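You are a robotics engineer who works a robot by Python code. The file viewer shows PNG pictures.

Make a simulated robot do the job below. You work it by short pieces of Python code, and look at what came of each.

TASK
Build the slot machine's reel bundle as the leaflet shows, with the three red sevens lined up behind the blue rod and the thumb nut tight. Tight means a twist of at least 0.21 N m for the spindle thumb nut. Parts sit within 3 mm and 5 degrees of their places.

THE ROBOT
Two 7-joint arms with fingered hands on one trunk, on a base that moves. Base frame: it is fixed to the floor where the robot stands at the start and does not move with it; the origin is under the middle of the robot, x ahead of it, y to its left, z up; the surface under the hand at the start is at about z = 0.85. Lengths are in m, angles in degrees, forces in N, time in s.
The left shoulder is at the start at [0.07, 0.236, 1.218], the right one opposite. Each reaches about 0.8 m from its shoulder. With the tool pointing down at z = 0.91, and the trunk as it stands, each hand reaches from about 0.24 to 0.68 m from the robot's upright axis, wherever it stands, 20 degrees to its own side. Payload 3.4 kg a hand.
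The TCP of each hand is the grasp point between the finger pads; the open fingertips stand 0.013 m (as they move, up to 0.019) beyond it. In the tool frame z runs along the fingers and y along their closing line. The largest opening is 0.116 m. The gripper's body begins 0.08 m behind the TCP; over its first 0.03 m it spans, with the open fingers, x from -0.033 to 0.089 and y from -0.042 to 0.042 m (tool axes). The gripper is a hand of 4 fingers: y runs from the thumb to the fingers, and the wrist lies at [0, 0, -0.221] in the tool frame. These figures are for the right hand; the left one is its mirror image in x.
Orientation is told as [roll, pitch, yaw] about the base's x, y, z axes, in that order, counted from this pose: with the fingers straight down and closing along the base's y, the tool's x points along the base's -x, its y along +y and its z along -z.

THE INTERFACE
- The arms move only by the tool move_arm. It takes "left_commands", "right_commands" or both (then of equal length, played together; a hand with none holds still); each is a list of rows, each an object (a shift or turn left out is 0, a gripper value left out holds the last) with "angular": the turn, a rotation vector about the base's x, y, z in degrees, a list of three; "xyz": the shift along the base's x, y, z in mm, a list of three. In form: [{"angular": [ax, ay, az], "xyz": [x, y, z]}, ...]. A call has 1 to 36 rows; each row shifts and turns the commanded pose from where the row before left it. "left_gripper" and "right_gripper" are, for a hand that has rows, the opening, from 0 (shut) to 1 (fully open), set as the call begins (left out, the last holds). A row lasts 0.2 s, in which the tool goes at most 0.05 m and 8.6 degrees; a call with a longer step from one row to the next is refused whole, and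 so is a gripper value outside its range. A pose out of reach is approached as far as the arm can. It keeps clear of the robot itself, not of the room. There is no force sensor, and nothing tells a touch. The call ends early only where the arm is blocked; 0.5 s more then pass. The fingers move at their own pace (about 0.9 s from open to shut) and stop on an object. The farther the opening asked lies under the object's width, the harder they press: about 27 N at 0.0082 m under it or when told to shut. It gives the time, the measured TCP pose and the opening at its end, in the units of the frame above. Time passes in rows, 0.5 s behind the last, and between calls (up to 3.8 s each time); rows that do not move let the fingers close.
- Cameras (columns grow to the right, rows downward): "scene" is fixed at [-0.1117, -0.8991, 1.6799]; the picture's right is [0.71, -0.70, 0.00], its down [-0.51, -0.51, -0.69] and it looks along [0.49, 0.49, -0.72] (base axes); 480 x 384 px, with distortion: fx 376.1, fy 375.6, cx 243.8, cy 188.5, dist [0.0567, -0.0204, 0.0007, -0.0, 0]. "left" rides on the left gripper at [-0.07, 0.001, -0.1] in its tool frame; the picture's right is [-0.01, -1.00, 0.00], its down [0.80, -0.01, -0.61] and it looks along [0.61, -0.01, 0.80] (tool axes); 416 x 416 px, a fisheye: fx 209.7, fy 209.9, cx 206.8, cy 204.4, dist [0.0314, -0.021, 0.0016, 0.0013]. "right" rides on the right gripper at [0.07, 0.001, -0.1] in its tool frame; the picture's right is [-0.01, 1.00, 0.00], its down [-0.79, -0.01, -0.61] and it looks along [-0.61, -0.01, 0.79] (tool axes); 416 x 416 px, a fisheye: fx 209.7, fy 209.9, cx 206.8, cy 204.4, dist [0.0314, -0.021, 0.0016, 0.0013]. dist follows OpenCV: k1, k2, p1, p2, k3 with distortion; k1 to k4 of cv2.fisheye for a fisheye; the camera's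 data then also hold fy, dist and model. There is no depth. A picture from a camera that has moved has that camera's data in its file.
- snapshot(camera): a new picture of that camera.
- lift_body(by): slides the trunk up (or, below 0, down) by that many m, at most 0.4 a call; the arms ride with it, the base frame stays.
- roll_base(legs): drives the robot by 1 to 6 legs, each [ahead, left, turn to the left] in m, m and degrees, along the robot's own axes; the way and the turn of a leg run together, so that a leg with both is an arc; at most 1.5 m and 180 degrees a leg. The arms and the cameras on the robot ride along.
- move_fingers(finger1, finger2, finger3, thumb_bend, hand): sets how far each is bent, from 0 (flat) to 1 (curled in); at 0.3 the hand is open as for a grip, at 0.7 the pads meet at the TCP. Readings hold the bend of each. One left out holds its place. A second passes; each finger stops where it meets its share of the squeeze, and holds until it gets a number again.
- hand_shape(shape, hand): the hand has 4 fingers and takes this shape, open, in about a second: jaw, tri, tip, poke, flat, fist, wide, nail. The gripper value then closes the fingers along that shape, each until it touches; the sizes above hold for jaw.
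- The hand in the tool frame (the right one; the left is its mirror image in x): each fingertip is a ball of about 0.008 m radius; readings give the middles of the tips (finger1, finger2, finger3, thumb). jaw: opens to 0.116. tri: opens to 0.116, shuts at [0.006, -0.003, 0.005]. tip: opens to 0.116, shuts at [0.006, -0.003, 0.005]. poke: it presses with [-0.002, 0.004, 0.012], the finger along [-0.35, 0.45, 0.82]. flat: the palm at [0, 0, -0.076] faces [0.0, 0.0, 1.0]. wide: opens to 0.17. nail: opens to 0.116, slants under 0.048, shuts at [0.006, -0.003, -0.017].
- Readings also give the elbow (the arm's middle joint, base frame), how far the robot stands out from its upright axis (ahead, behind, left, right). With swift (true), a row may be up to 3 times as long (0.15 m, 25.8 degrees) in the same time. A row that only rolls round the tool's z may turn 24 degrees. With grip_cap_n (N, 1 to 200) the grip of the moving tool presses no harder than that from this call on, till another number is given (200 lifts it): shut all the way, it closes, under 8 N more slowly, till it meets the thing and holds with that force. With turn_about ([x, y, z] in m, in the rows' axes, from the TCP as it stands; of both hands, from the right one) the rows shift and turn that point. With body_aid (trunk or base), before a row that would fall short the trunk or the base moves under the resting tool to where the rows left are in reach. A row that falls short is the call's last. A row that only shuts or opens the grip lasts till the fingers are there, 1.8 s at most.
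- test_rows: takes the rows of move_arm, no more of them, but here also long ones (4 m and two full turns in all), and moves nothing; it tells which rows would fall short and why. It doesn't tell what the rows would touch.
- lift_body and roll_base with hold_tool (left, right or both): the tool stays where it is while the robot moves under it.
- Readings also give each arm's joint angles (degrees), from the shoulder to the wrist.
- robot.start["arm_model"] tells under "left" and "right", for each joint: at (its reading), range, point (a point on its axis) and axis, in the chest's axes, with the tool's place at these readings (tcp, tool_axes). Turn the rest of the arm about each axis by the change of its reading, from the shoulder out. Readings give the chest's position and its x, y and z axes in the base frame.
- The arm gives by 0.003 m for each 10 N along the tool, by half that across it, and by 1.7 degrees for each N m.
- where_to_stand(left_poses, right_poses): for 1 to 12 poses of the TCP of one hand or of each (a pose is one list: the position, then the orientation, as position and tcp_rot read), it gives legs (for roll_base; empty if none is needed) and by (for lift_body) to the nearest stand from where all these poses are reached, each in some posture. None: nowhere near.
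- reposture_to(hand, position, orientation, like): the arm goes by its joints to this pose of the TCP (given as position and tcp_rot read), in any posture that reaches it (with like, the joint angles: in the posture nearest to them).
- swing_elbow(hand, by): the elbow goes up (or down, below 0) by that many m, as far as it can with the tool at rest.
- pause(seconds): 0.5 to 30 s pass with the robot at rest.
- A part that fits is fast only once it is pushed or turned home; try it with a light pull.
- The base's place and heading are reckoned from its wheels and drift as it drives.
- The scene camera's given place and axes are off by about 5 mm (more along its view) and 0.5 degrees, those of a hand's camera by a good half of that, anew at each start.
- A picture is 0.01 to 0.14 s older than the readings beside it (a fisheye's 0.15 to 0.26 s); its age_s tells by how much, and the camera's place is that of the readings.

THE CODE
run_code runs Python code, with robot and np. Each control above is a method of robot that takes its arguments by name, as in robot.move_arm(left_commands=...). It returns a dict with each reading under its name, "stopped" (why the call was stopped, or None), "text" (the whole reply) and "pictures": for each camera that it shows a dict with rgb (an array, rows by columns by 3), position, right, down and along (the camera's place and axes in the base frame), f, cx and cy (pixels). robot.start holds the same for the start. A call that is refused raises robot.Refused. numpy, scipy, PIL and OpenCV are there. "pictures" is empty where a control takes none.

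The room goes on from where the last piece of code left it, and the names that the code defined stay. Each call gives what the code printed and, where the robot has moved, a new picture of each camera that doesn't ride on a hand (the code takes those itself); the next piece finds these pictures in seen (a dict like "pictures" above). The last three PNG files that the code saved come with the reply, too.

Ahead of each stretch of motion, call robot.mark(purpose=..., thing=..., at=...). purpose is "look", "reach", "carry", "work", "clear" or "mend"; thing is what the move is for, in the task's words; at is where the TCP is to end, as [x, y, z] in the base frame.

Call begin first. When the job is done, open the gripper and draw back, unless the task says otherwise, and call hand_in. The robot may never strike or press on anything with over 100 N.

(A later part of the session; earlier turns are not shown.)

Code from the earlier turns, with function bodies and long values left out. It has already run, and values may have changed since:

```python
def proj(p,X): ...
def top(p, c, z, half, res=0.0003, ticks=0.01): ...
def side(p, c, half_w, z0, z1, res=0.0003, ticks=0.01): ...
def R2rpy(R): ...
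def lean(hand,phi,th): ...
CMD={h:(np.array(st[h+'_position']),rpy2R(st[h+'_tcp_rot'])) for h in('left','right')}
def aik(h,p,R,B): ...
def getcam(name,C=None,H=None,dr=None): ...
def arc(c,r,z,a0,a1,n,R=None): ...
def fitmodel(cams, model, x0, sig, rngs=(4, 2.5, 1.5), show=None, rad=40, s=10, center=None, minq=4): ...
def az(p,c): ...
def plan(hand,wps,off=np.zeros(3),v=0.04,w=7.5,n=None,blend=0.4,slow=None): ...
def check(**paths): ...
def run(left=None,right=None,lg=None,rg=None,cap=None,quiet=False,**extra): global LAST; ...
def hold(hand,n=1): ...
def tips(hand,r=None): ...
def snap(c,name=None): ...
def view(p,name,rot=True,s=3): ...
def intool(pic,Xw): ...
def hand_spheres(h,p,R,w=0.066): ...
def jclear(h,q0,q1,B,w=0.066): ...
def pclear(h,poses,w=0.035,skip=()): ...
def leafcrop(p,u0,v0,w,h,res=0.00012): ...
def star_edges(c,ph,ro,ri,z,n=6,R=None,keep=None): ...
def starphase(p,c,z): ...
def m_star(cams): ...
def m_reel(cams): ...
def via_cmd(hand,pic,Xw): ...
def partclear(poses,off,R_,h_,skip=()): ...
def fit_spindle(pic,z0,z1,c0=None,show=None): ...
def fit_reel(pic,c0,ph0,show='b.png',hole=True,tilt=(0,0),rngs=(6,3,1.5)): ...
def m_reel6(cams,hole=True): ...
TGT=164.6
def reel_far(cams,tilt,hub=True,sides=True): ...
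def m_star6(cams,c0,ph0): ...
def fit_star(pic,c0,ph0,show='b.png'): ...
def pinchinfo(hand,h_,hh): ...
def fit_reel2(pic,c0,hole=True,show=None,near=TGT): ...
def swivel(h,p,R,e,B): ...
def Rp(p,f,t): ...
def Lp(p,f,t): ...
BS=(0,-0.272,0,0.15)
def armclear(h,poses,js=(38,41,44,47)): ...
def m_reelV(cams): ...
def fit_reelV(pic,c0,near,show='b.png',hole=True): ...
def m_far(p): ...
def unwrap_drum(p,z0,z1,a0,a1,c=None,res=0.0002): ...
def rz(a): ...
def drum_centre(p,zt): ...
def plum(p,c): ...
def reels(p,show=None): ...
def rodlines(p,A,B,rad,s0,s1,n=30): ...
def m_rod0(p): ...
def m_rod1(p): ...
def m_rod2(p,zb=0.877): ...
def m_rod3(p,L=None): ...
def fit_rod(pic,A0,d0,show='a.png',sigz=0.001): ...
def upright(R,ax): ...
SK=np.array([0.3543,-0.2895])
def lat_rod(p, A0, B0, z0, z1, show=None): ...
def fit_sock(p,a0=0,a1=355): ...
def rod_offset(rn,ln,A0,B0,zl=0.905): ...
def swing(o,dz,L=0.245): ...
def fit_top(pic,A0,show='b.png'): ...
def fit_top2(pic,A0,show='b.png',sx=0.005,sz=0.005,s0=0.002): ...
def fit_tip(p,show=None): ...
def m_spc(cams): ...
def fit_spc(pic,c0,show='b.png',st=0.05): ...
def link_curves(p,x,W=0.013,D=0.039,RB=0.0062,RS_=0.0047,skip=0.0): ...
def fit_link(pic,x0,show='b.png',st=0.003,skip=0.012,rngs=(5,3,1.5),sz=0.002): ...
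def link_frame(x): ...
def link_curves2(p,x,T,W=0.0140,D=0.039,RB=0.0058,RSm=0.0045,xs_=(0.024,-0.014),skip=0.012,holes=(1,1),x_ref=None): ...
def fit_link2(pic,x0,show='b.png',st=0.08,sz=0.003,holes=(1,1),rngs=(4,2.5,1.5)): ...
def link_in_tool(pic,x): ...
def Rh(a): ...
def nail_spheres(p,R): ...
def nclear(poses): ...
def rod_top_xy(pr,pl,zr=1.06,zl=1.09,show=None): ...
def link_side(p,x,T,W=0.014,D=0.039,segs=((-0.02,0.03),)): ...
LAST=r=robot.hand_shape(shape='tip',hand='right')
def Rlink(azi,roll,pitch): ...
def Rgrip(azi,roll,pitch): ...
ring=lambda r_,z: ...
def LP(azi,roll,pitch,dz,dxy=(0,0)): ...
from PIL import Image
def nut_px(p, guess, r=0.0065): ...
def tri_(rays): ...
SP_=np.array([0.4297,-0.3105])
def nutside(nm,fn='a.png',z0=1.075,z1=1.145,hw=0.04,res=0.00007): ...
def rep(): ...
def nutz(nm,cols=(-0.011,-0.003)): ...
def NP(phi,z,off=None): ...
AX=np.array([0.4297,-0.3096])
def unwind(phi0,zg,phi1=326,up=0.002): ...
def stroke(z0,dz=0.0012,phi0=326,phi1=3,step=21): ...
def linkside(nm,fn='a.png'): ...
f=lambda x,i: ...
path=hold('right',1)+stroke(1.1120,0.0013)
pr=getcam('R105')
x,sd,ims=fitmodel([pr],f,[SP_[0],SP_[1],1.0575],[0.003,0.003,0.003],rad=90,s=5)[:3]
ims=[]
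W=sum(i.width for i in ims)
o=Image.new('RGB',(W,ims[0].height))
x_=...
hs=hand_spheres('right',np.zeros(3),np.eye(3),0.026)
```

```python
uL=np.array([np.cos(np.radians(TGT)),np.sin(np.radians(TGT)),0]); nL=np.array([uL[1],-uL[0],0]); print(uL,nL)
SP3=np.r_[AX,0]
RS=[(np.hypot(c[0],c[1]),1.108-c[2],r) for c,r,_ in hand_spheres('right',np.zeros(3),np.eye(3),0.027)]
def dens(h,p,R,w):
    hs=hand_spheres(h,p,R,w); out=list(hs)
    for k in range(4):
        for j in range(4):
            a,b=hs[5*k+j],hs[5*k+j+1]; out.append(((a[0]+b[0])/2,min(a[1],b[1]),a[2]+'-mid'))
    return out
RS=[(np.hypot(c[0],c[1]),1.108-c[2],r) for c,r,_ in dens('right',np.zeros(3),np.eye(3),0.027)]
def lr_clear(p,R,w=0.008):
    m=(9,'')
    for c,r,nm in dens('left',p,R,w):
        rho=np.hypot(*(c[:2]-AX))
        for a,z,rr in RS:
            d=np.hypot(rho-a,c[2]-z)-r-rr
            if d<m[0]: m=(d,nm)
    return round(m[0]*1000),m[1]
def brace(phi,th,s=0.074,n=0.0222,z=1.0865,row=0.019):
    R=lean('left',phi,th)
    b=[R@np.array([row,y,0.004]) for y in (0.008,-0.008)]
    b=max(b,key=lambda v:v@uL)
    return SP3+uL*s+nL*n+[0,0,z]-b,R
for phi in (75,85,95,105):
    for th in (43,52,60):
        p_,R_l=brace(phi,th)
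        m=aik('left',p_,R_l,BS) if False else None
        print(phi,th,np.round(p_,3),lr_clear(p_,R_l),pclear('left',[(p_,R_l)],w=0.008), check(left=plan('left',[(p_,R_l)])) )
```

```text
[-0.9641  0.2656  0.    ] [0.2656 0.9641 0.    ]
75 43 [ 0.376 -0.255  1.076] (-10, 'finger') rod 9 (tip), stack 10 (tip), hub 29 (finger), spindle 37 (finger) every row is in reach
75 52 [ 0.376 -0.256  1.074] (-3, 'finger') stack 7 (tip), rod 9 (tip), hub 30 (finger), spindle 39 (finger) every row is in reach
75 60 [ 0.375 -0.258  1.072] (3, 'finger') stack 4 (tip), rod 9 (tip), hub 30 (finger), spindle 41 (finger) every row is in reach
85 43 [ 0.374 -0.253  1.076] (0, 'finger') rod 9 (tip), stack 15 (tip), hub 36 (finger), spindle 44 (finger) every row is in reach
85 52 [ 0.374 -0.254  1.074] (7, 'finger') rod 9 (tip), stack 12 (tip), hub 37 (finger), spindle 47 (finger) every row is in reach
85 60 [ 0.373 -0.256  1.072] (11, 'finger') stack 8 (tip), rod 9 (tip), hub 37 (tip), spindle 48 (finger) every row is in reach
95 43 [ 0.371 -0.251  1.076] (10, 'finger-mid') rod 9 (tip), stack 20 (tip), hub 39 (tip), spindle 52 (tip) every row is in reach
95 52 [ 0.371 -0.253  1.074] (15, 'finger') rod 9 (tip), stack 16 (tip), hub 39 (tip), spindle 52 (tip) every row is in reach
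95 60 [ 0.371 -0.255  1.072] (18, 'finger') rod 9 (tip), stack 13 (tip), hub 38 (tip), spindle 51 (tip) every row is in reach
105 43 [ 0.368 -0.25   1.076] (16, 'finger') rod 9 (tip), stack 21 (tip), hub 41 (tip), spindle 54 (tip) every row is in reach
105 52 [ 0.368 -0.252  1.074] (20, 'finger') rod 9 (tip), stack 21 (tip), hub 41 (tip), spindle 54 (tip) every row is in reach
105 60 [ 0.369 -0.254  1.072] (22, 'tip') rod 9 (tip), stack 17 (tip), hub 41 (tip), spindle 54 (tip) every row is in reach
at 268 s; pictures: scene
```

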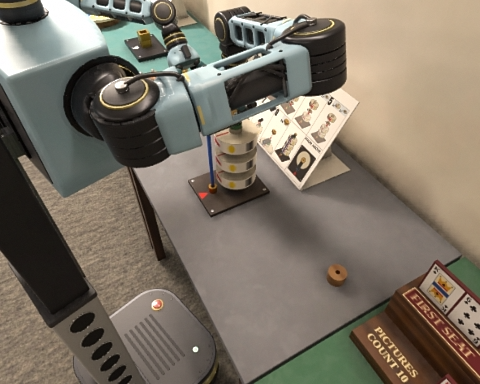

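```python
pr_=unwind(3,1.1112)
B1=brace(105,55,n=0.033,z=1.0855)
B0=brace(103,54,n=0.055,z=1.087)
pl_=plan('left',[B0,B1],n=len(pr_),slow=((0.01,0.01),(0.02,0.006)))
print(len(pl_),len(pr_))
for p_,R_l in pl_: print(np.round(p_,4),lr_clear(p_,R_l,0.02))
print(check(left=pl_,right=pr_)); print(pclear('left',pl_,w=0.008)); armclear('left',pl_)
```

```text
17 17
[ 0.4286 -0.1627  1.0934] (65, 'tip')
[ 0.4249 -0.1669  1.092 ] (63, 'tip')
[ 0.4209 -0.1715  1.0905] (60, 'tip')
[ 0.4154 -0.1778  1.0884] (57, 'tip')
[ 0.4077 -0.1866  1.0855] (51, 'tip')
[ 0.399  -0.1966  1.0821] (45, 'tip')
[ 0.391  -0.2059  1.0791] (42, 'tip')
[ 0.3854 -0.2128  1.077 ] (39, 'tip')
[ 0.3815 -0.2182  1.0756] (38, 'tip')
[ 0.3788 -0.2221  1.0746] (36, 'tip')
[ 0.3771 -0.225   1.074 ] (34, 'tip')
[ 0.3756 -0.228   1.0735] (32, 'tip')
[ 0.3745 -0.2312  1.0731] (30, 'tip')
[ 0.3736 -0.2344  1.0729] (28, 'tip')
[ 0.3726 -0.2376  1.0726] (26, 'tip')
[ 0.3717 -0.2408  1.0724] (24, 'tip')
[ 0.3712 -0.2424  1.0722] (23, 'tip')
every row is in reach
rod 20 (tip), stack 22 (tip), hub 46 (tip), spindle 59 (tip)
 swivel 38 
 swivel 41 
 swivel 44 
 swivel 47
at 268 s; pictures: scene
```

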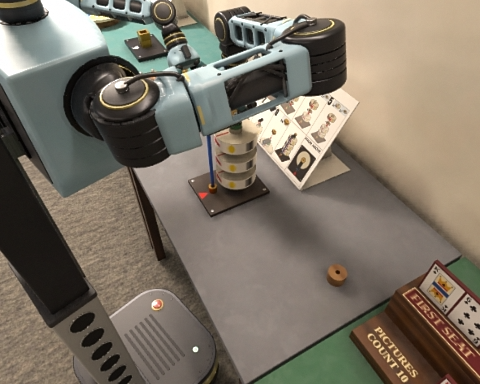

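```python
robot.mark(purpose='reach',thing='link',at=[float(v) for v in brace(105,55)[0]])
run(left=pl_,right=pr_,lg=0.0,rg=0.30,cap=200)
snap('left','L106'); snap('right','R106')
view(getcam('L106'),'a.png'); view(getcam('R106'),'b.png')
top(getcam('R106'),[0.362,-0.283],1.087,0.05,0.0001).save('c.png')
rep(); print(LAST['left_position'],LAST['left_tcp_rot'],LAST['left_fingertips'],LAST['left_joint angles']); print(tips('left'))
```

```text
left rows 17 err mm [-0.2  1.7 -0.4] deg [ 0.2  0.1 -0.2] open 0.0 q [59.2, 63.0, -93.7, 127.8, 72.0, -20.7, -105.6] chest z 1.3708
right rows 17 err mm [-0.1 -1.3 -1.2] deg [0.  0.2 0. ] open 0.0362 q [93.0, 24.6, -100.2, 101.2, 91.0, -80.7, -159.9] chest z 1.3708
[0.4291, -0.3113, 1.11] [0.1, -0.2, 146.0] 0.0362 [[0.0184, 0.0247, 0.004], [-0.0188, 0.0254, 0.0057], [-0.0189, -0.026, 0.004], [0.0193, -0.0256, 0.0047]] [93.0, 24.6, -100.2, 101.2, 91.0, -80.7, -159.9] None
[0.371, -0.2407, 1.0718] [0.0, 54.8, 104.8] [[-0.0195, 0.0077, 0.004], [0.019, 0.0049, 0.0053], [0.019, -0.0046, 0.0053], [-0.0189, -0.0027, 0.0031]] [59.2, 63.0, -93.7, 127.8, 72.0, -20.7, -105.6]
[[-0.0195  0.0077  0.004 ]
 [ 0.019   0.0049  0.0053]
 [ 0.019  -0.0046  0.0053]
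 [-0.0189 -0.0027  0.0031]]
at 273 s; pictures: scene, a.png, b.png, c.png
```

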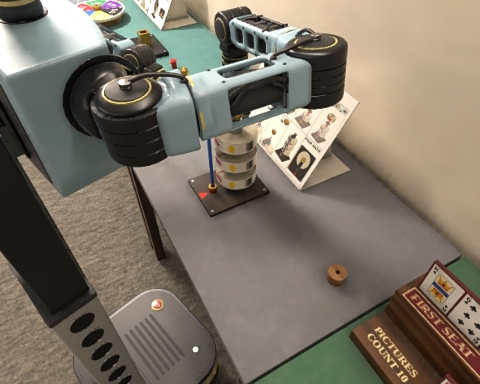

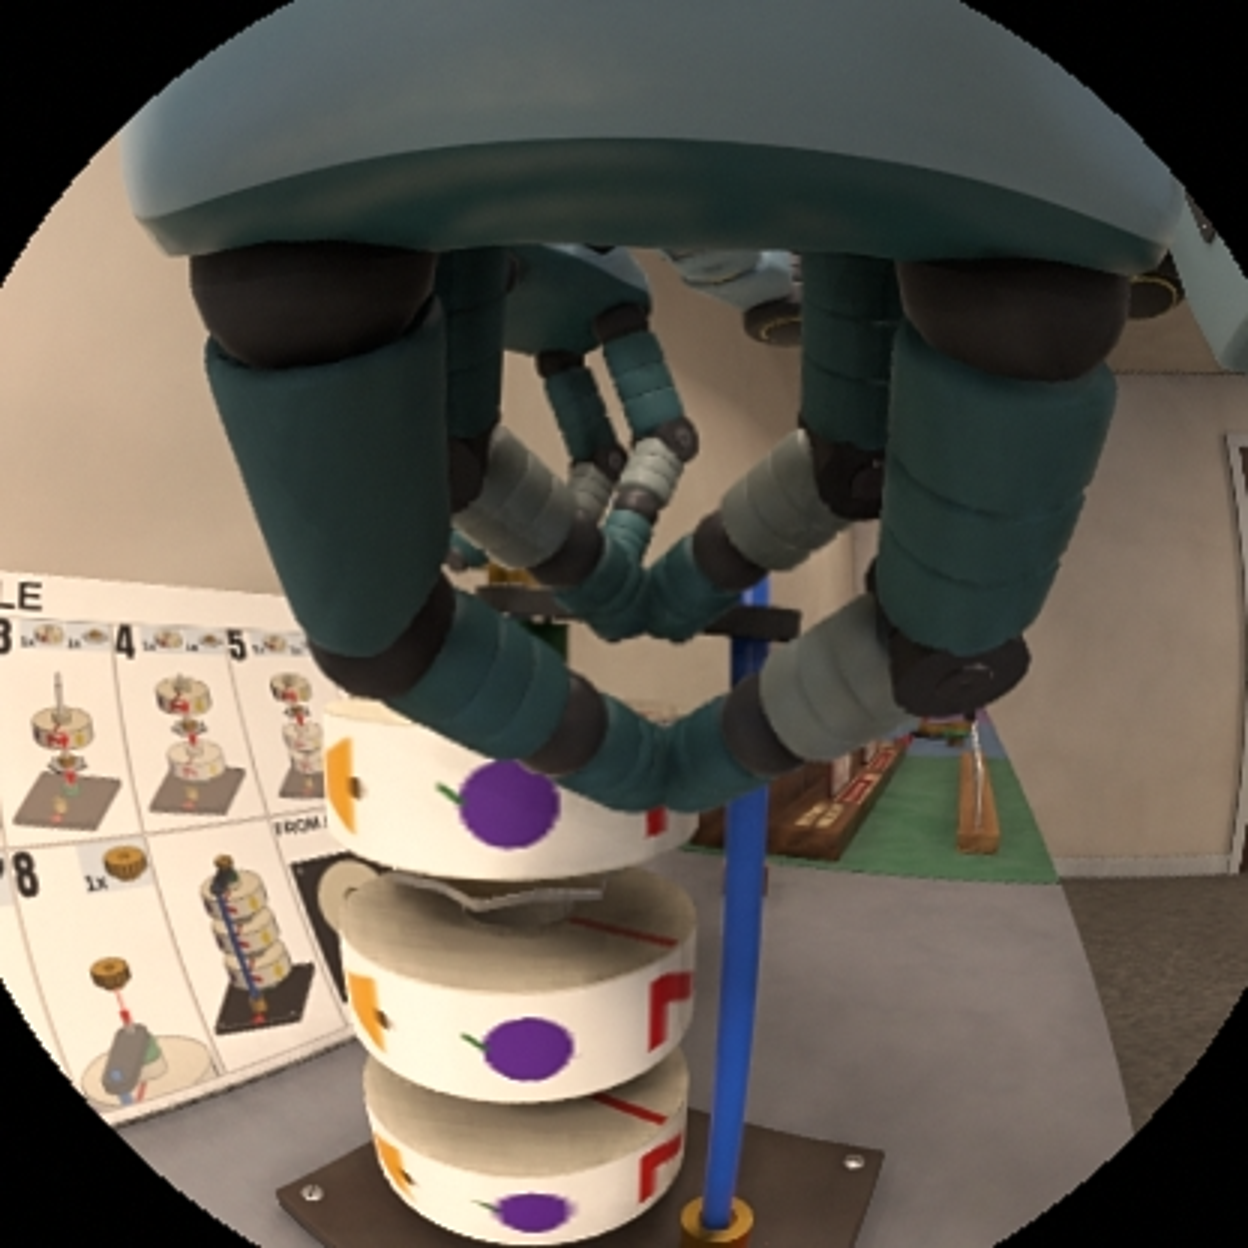

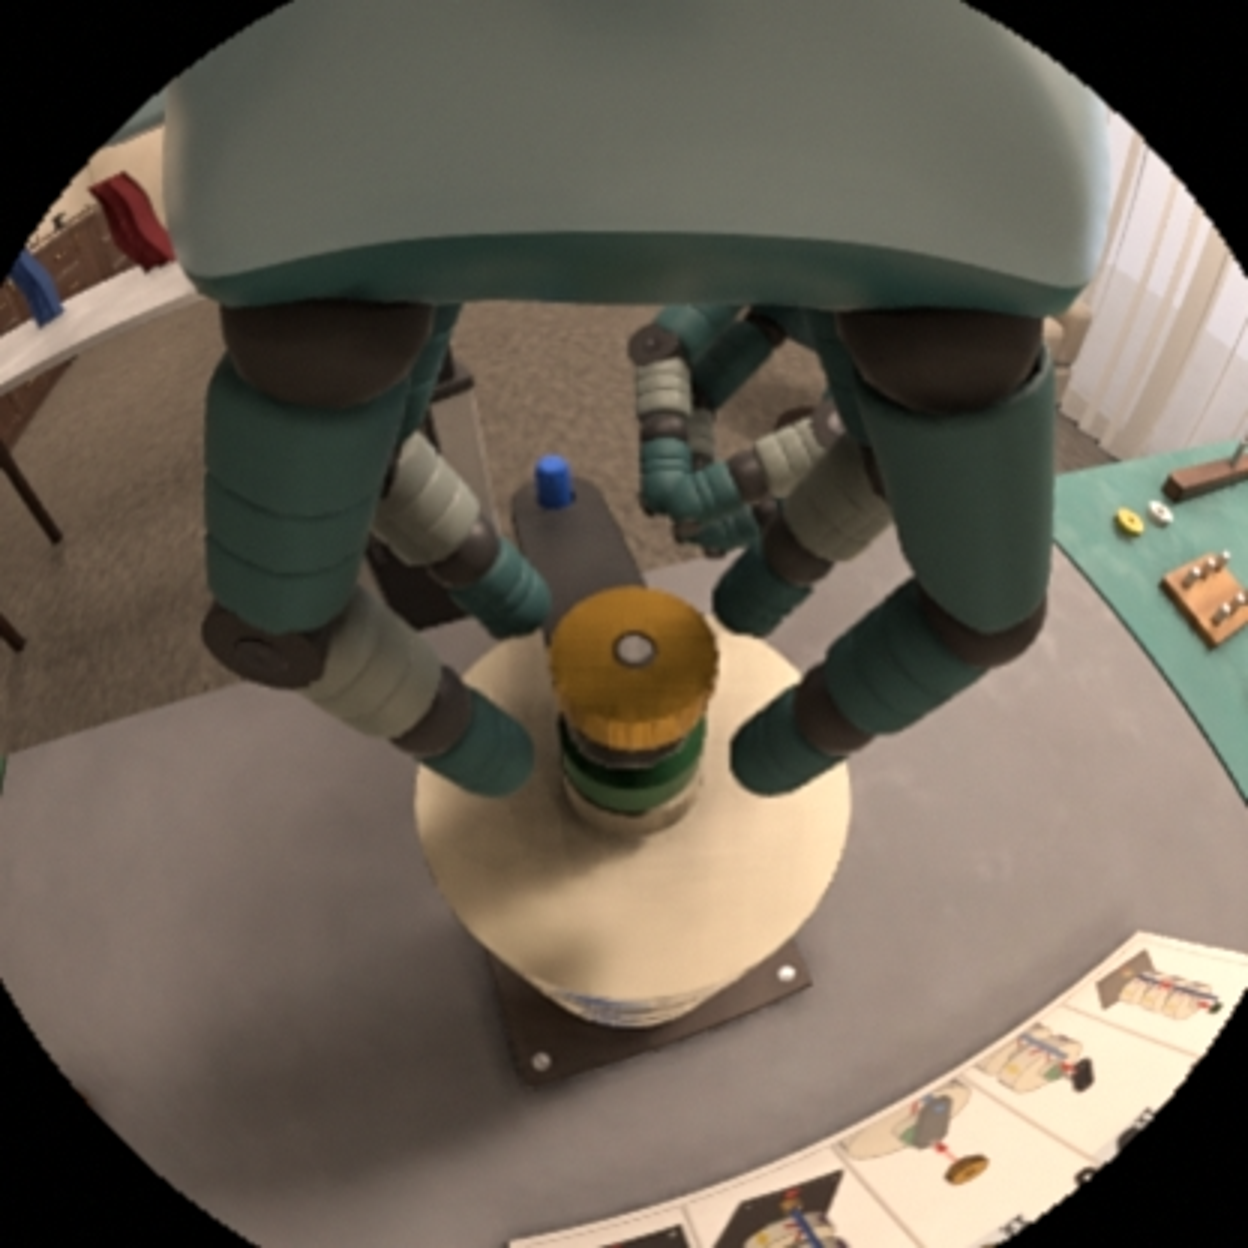

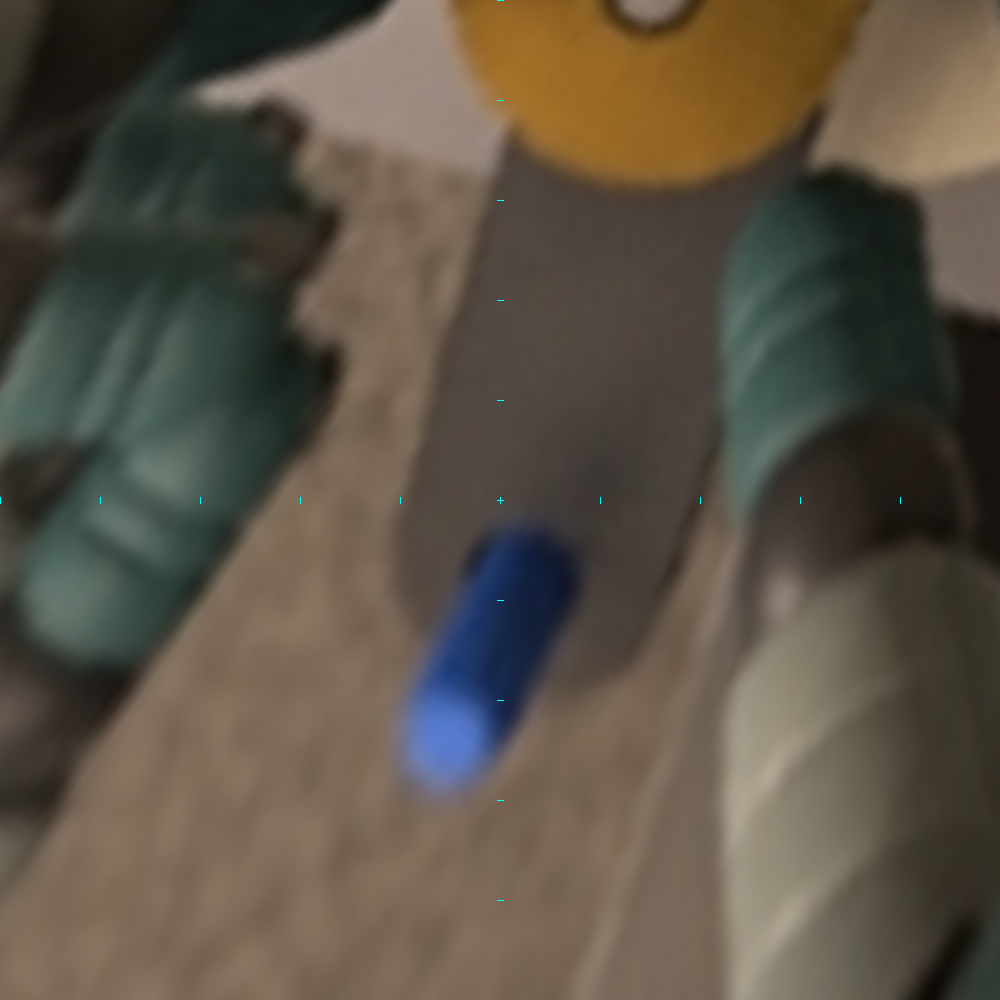

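```python
def lframe(p,z,c0,half_s=(0.03,0.105),half_n=0.04,res=0.0001,slope=0.0):
    # rectified picture in link coordinates: rows = s (downward), cols = -n (right = clockwise side is left)
    import cv2
    ss=np.arange(half_s[0],half_s[1],res); nn=np.arange(half_n,-half_n,-res)
    S,N=np.meshgrid(ss,nn,indexing='ij')
    Xw=np.r_[c0,0]+S[...,None]*uL+N[...,None]*nL; Xw[...,2]=z-slope*(S-0.0165)
    uv=proj(p,Xw.reshape(-1,3)).reshape(S.shape+(2,)).astype(np.float32)
    im=cv2.remap(p['rgb'],uv[...,0],uv[...,1],cv2.INTER_CUBIC)
    return im,ss,nn
def linkn(nm,slope,fn='a.png',zt=1.0925,a0=326):
    from PIL import ImageDraw
    p=getcam(nm)
    ff=lambda x,i:[arc([x[0],x[1],x[2]],0.0591,0,a0-75,a0+75,40)]
    x=fitmodel([p],ff,[SP_[0],SP_[1],1.0575],[0.003,0.003,0.003],rad=90,s=5)[0]
    c0=x[:2]
    im,ss,nn=lframe(p,zt,c0,slope=slope)
    im2,_,_=lframe(p,1.099,c0)
    a=im2.astype(float); m=(a[...,2]>170)&(a[...,2]-a[...,0]>70)
    if m.sum()>50:
        i,j=np.nonzero(m); print('rod top s %.1f n %.1f'%(ss[int(i.mean())]*1e3,nn[int(j.mean())]*1e3))
    print('centre',np.round(x,4))
    o=Image.fromarray(np.clip((im/255.)**0.7*290,0,255).astype('uint8')); d=ImageDraw.Draw(o)
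    for n_ in (-0.0142,0,0.0142):
        j=int((0.04-n_)/0.0001)
        for i in range(0,im.shape[0],20): d.line([(j,i),(j,i+4)],fill=(255,0,255))
    for s_ in np.arange(0.04,0.101,0.01): d.text((2,int((s_-0.03)/0.0001)-5),'%d'%round(s_*1e3),fill=(0,255,255))
    o.save(fn)
linkn('R106',np.tan(np.radians(7.5)))
side(getcam('L106'),SP3[:2]+uL[:2]*0.066+nL[:2]*0.022,0.04,1.06,1.11,0.0001).save('b.png')
print(getcam('L106')['position'])
```

```text
rod top s 80.5 n 3.1
centre [ 0.4296 -0.3091  1.0559]
[ 0.3453 -0.1308  1.0725]
at 273 s; pictures: a.png, b.png
```

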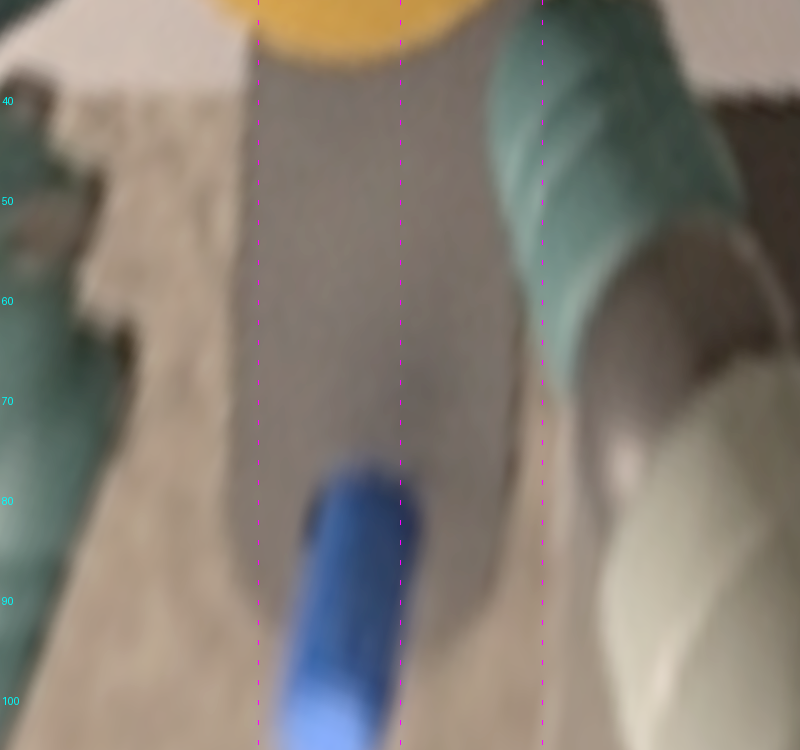

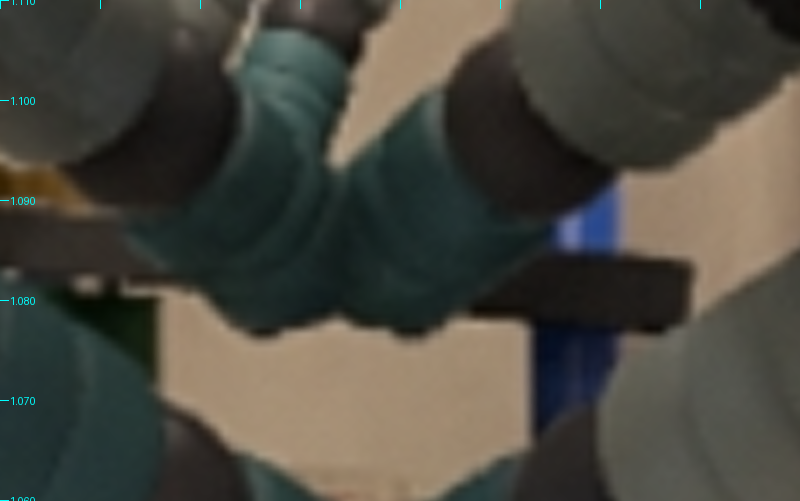

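```python
pL0,RL0=CMD['left']
path=[(pL0-nL*d+[0,0,dz]+uL*0.002*min(1,d/0.008),RL0) for d,dz in [(0.003,0.0006),(0.006,0.0012),(0.0085,0.0015),(0.0105,0.0015),(0.012,0.0015)]]
robot.mark(purpose='work',thing='link',at=[float(v) for v in path[-1][0]])
run(left=path)
snap('left','L107'); snap('right','R107')
linkn('R107',np.tan(np.radians(7.5)))
side(getcam('L107'),SP3[:2]+uL[:2]*0.066+nL[:2]*0.018,0.04,1.06,1.11,0.0001).save('b.png')
print(LAST['left_position'],LAST['left_tcp_rot'],LAST['left_fingertips'])
```

```text
left rows 5 err mm [-0.6  1.4 -0.5] deg [ 0.2  0.1 -0.2] open 0.0 q [57.6, 61.4, -92.4, 128.6, 65.8, -21.9, -99.5] chest z 1.3708
rod top s 80.6 n 1.6
centre [ 0.4295 -0.3092  1.0565]
[0.3655, -0.252, 1.0732] [0.0, 54.8, 104.8] [[-0.0195, 0.0077, 0.004], [0.019, 0.0049, 0.0053], [0.019, -0.0046, 0.0053], [-0.0189, -0.0027, 0.0031]]
at 274 s; pictures: scene, a.png, b.png
```

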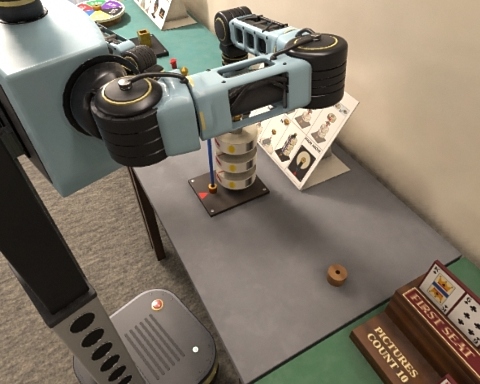

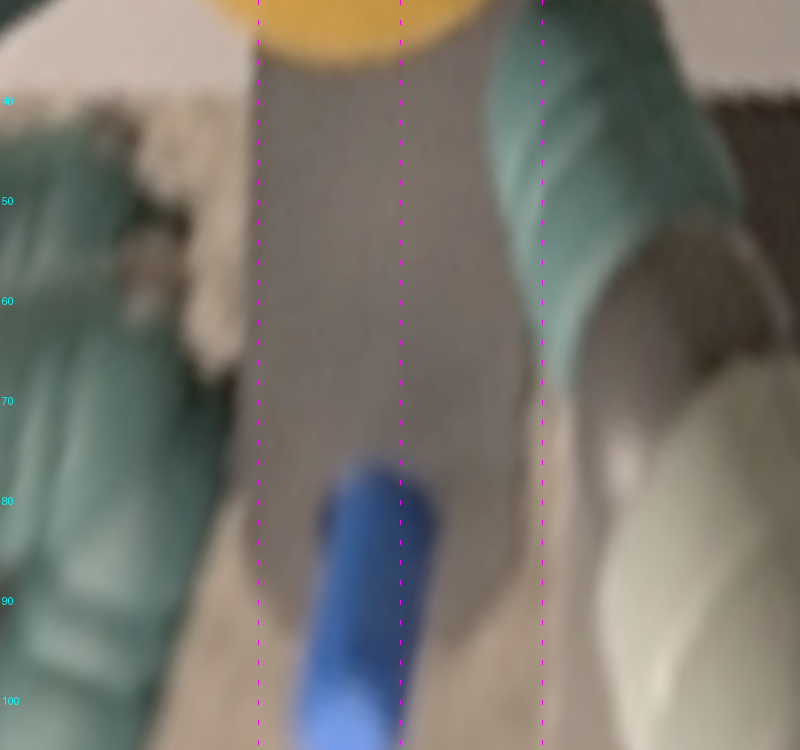

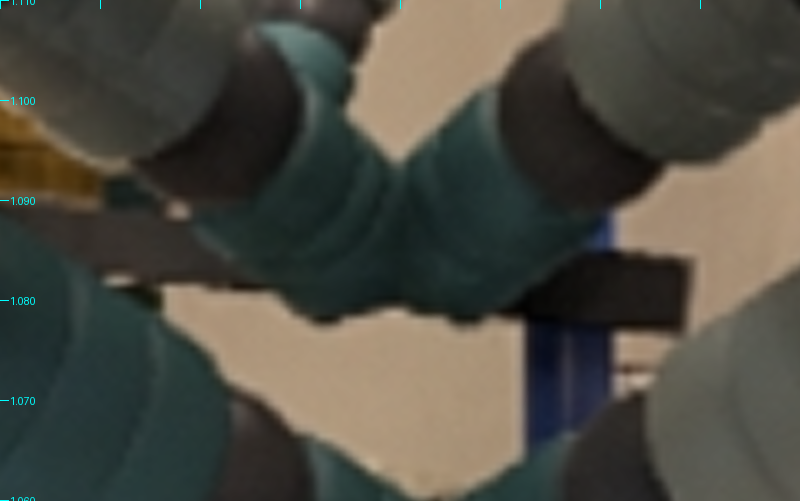

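```python
linkn('R103',np.tan(np.radians(11)),'a.png')
linkn('R90',np.tan(np.radians(11)),'b.png',a0=165+0) if False else None
p=getcam('R90')
for z,nm_,c in [(1.111,'tip',SP3[:2]),(1.099,'rod',SK[:2])]:
    pass
im,ss,nn=lframe(p,1.099,[0.4294,-0.3105]); Image.fromarray(im).save('b.png')
im,ss,nn=lframe(p,0.8815,[0.4294,-0.3105]); Image.fromarray(im).save('c.png')
```

```text
rod top s 78.5 n -2.6
centre [ 0.4296 -0.31    1.056 ]
at 274 s; pictures: a.png, b.png, c.png
```

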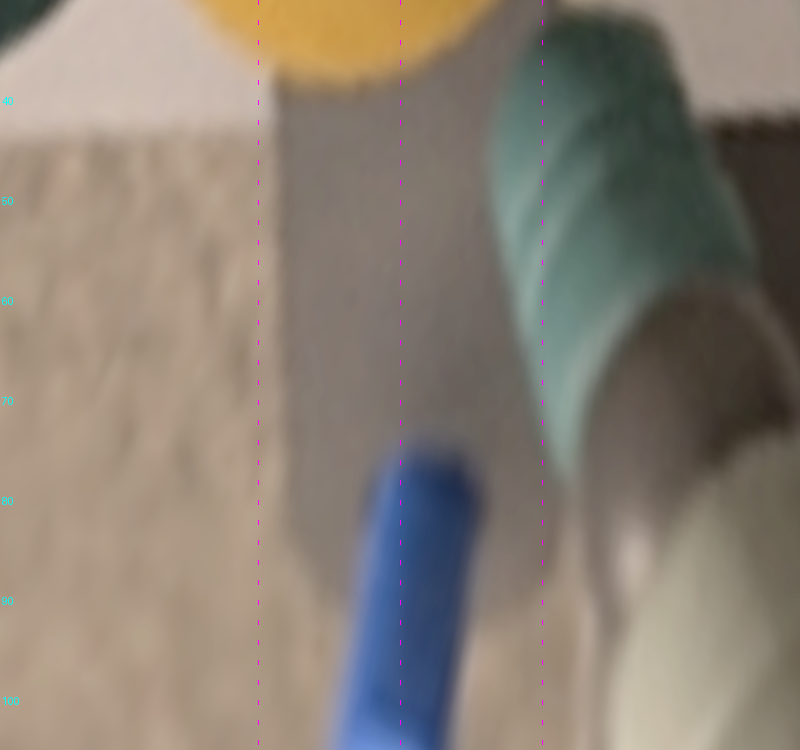

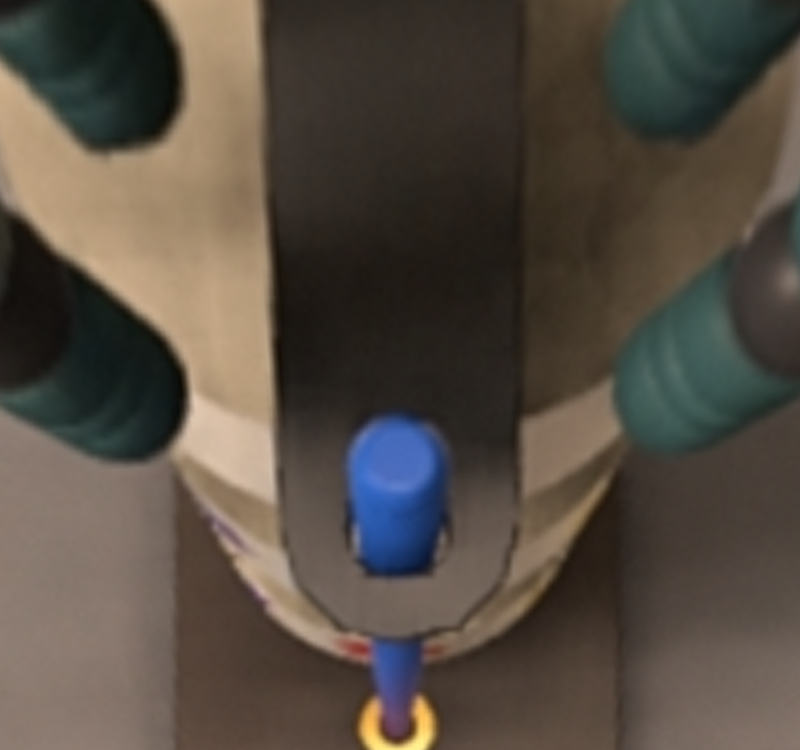

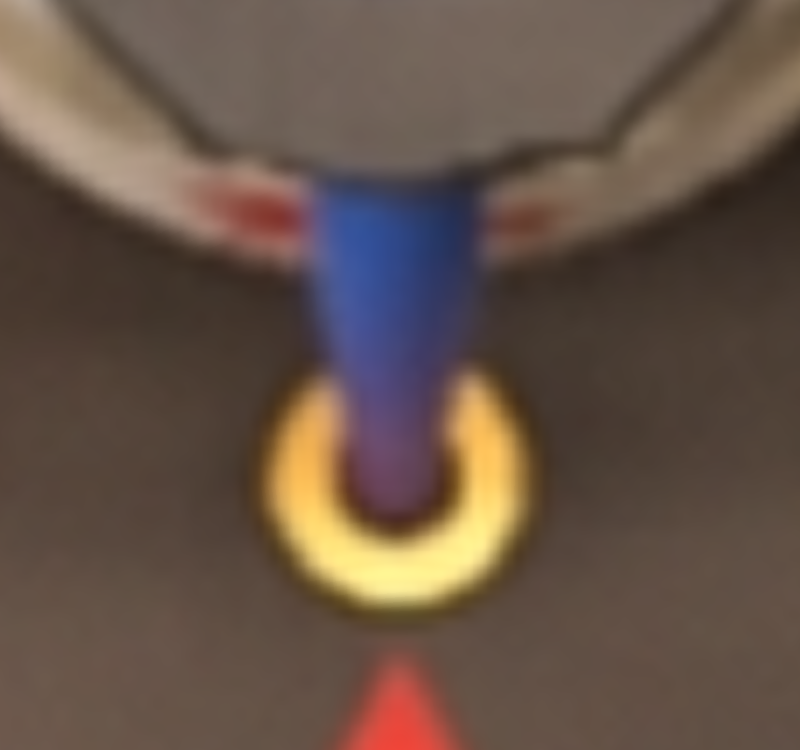

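```python
def rodn(nm,a0):
    p=getcam(nm)
    ff=lambda x,i:[arc([x[0],x[1],x[2]],0.0591,0,a0-75,a0+75,40)]
    x=fitmodel([p],ff,[SP_[0],SP_[1],1.0575],[0.003,0.003,0.003],rad=90,s=5)[0]
    im2,ss,nn=lframe(p,1.099+(x[2]-1.0575),x[:2])
    a=im2.astype(float); m=(a[...,2]>160)&(a[...,2]-a[...,0]>70)
    i,j=np.nonzero(m)
    # screws of the base plate as an azimuth reference
    out=[]
    for sg in (1,-1):
        c=SP3+uL*(-0.055)+nL*sg*0.05
    print(nm,'drum',np.round(x,4),'rod s,n',(round(ss[int(i.mean())]*1e3,1),round(nn[int(j.mean())]*1e3,1)) if len(i)>50 else None)
    return x
xs={}
for nm,a0 in [('R100',326),('R101',326),('R102',3),('R103',326),('R104',3),('R105',3),('R106',326),('R107',326)]:
    xs[nm]=rodn(nm,a0)
ims=[]
for nm in ['R103','R104','R107']:
    im,ss,nn=lframe(getcam(nm),0.8595,xs[nm][:2],half_s=(-0.09,-0.03),half_n=0.08,res=0.00015); ims.append(im)
Image.fromarray(np.vstack(ims)).save('a.png')
```

```text
R100 drum [ 0.4307 -0.3096  1.0552] rod s,n (np.float64(79.5), np.float64(-0.1))
R101 drum [ 0.4302 -0.3092  1.0544] rod s,n (np.float64(80.4), np.float64(-0.2))
R102 drum [ 0.4299 -0.3097  1.0552] rod s,n (np.float64(79.9), np.float64(1.4))
R103 drum [ 0.4296 -0.31    1.056 ] rod s,n (np.float64(80.2), np.float64(-2.3))
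R104 drum [ 0.4298 -0.3095  1.0569] rod s,n (np.float64(79.5), np.float64(0.1))
R105 drum [ 0.4299 -0.3096  1.0569] rod s,n (np.float64(80.7), np.float64(3.2))
R106 drum [ 0.4296 -0.3091  1.0559] rod s,n (np.float64(82.3), np.float64(3.5))
R107 drum [ 0.4295 -0.3092  1.0565] rod s,n (np.float64(81.9), np.float64(1.9))
at 274 s; pictures: a.png
```

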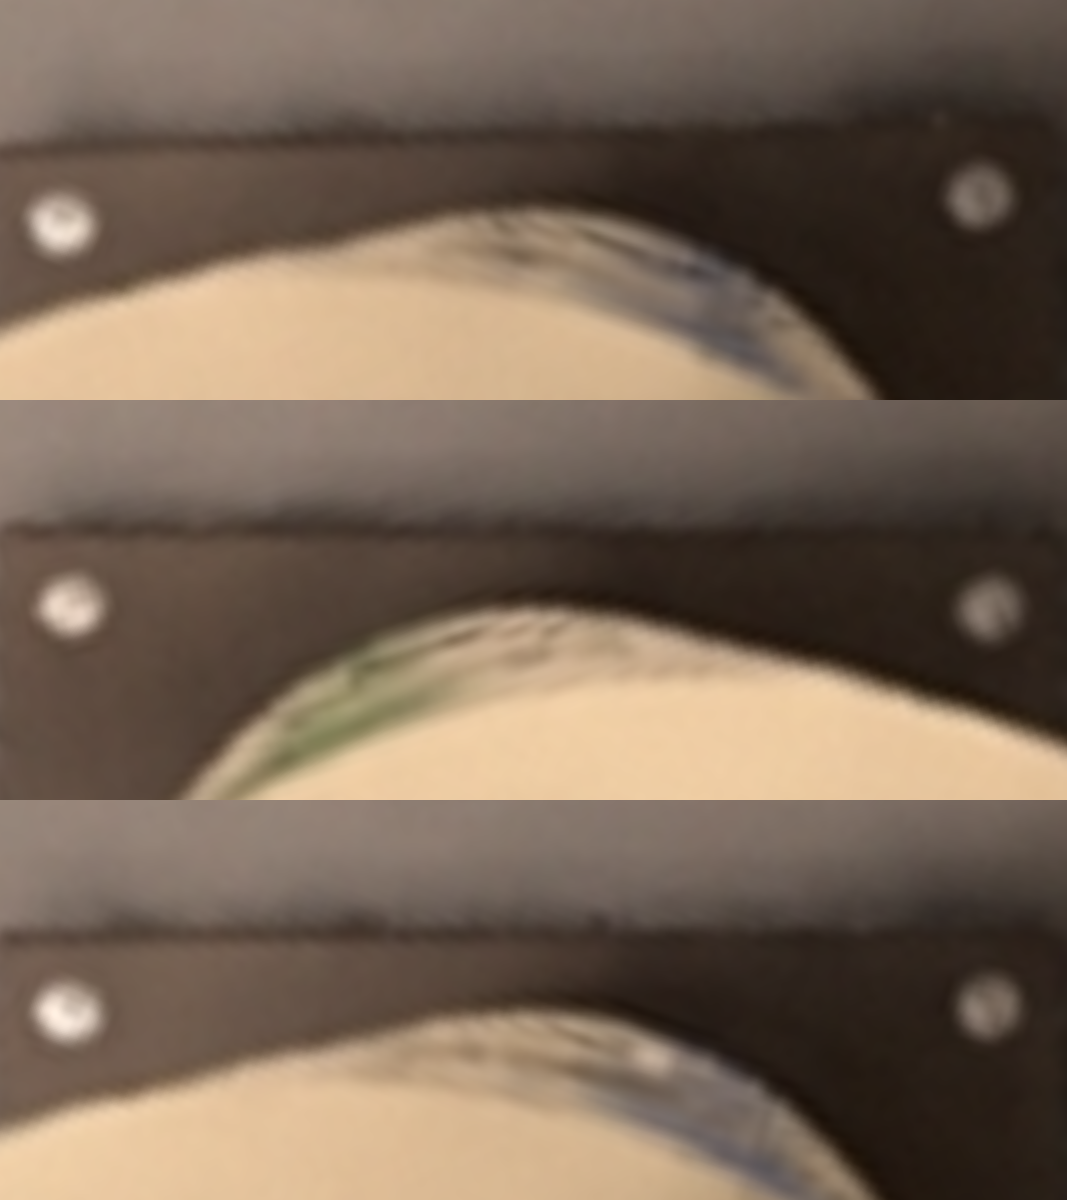

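```python
pr_=hold('right',1)+stroke(1.1112,0.0013)
pL0,RL0=CMD['left']; n_=len(pr_)
pl_=[(pL0,RL0)]+[(pL0-nL*0.0019*min(1,(i+1)/3)+[0,0,0.003*(i+1)/(n_-1)],RL0) for i in range(n_-1)]
print(check(left=pl_,right=pr_),lr_clear(*pl_[-1]))
robot.mark(purpose='work',thing='thumb nut',at=[0.4297,-0.3096,1.108])
run(right=pr_[:1],rg=0.06,cap=16)
run(left=pl_[1:],right=pr_[1:])
snap('left','L108'); snap('right','R108')
linkn('R108',np.tan(np.radians(4)),a0=3)
side(getcam('L108'),SP3[:2]+uL[:2]*0.05+nL[:2]*0.014,0.06,1.06,1.12,0.0001).save('b.png')
view(getcam('R108'),'c.png')
rep();print(LAST['left_position'],LAST['left_tcp_rot'],LAST['left_fingertips'])
```

```text
every row is in reach (18, 'finger')
right rows 1 err mm [-0.5 -1.7 -1.7] deg [0.1 0.3 0. ] open 0.0118 q [92.9, 24.6, -100.3, 101.3, 91.0, -80.6, -159.9] chest z 1.3708
left rows 17 err mm [-1.6 -0.2  0.8] deg [ 0.3  0.1 -0.3] open 0.0 q [57.8, 61.4, -91.7, 129.4, 65.1, -22.7, -98.1] chest z 1.3699
right rows 17 err mm [-0.1 -3.  -2.5] deg [-0.2 -0.   0.2] open 0.0119 q [97.8, 23.5, -105.6, 101.3, 94.6, -76.7, 162.9] chest z 1.3699
rod top s 80.6 n -1.5
centre [ 0.4298 -0.3089  1.0573]
[0.4294, -0.3132, 1.1074] [0.2, 0.0, -176.8] 0.0119 [[0.0185, 0.007, 0.0021], [-0.0187, 0.0078, 0.0027], [-0.0188, -0.011, 0.003], [0.0201, -0.0059, 0.0007]] [97.8, 23.5, -105.6, 101.3, 94.6, -76.7, 162.9] None
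[0.364, -0.2554, 1.0775] [0.0, 54.7, 104.7] [[-0.0195, 0.0077, 0.004], [0.019, 0.0049, 0.0053], [0.019, -0.0046, 0.0053], [-0.0189, -0.0027, 0.0031]]
at 280 s; pictures: scene, a.png, b.png, c.png
```

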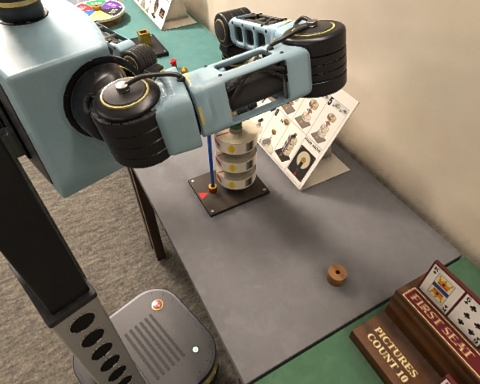

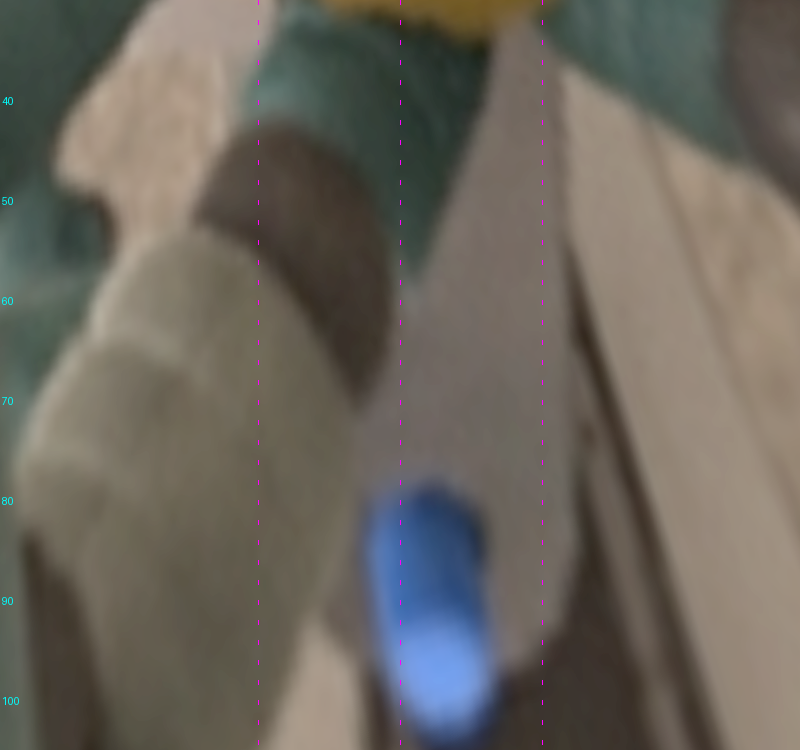

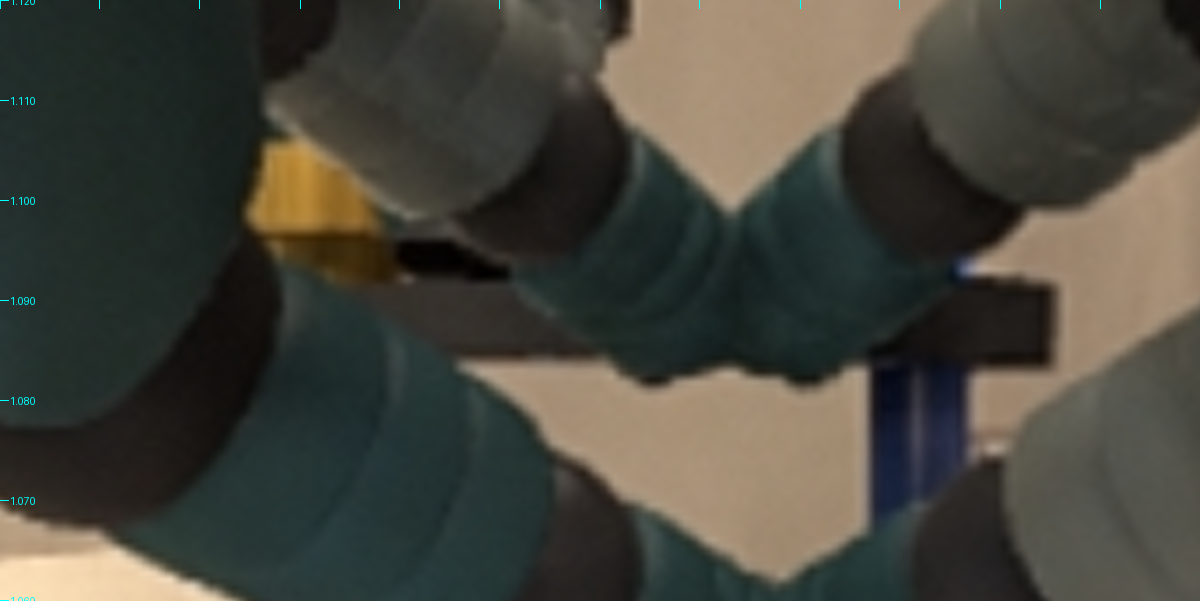

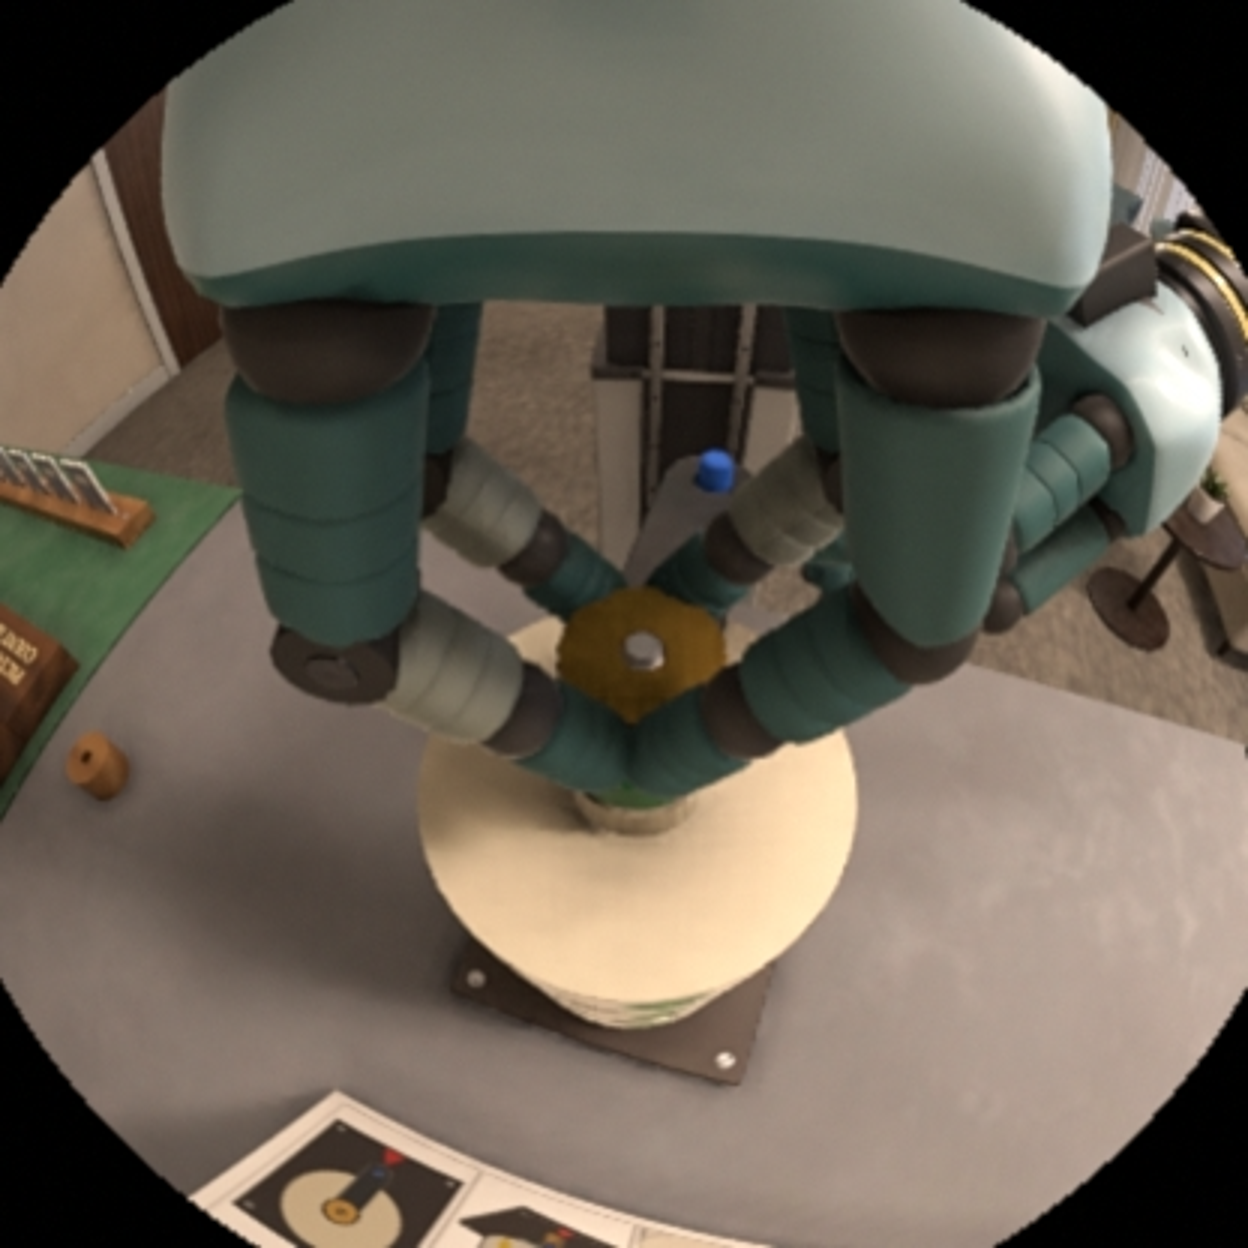

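```python
print({k:LAST[k] for k in ['robot x, y, heading','chest position','chest axes']})
snap('left','L109'); snap('right','R109')
x=rodn('R109',3)
ims=[]
im,ss,nn=lframe(getcam('R109'),0.8595,x[:2],half_s=(-0.09,-0.03),half_n=0.08,res=0.00015)
Image.fromarray(im).save('c.png')
linkn('R109',np.tan(np.radians(0.7)),a0=3,zt=1.0925+(x[2]-1.0575))
im=np.asarray(side(getcam('L109'),SP3[:2],0.04,1.07,1.125,0.00007)).astype(float)
Image.fromarray(np.clip((im/255)**0.7*290,0,255).astype('uint8')).save('b.png')
```

```text
{'robot x, y, heading': [0.0006, -0.2702, -0.2], 'chest position': [0.0021, -0.2707, 1.3699], 'chest axes': [[1.0, -0.0036, -0.0027], [0.0036, 1.0, -0.0001], [0.0027, 0.0001, 1.0]]}
R109 drum [ 0.4298 -0.3089  1.0573] rod s,n (np.float64(81.0), np.float64(-1.7))
rod top s 80.9 n -2.2
centre [ 0.4298 -0.3089  1.0573]
at 280 s; pictures: c.png, a.png, b.png
```

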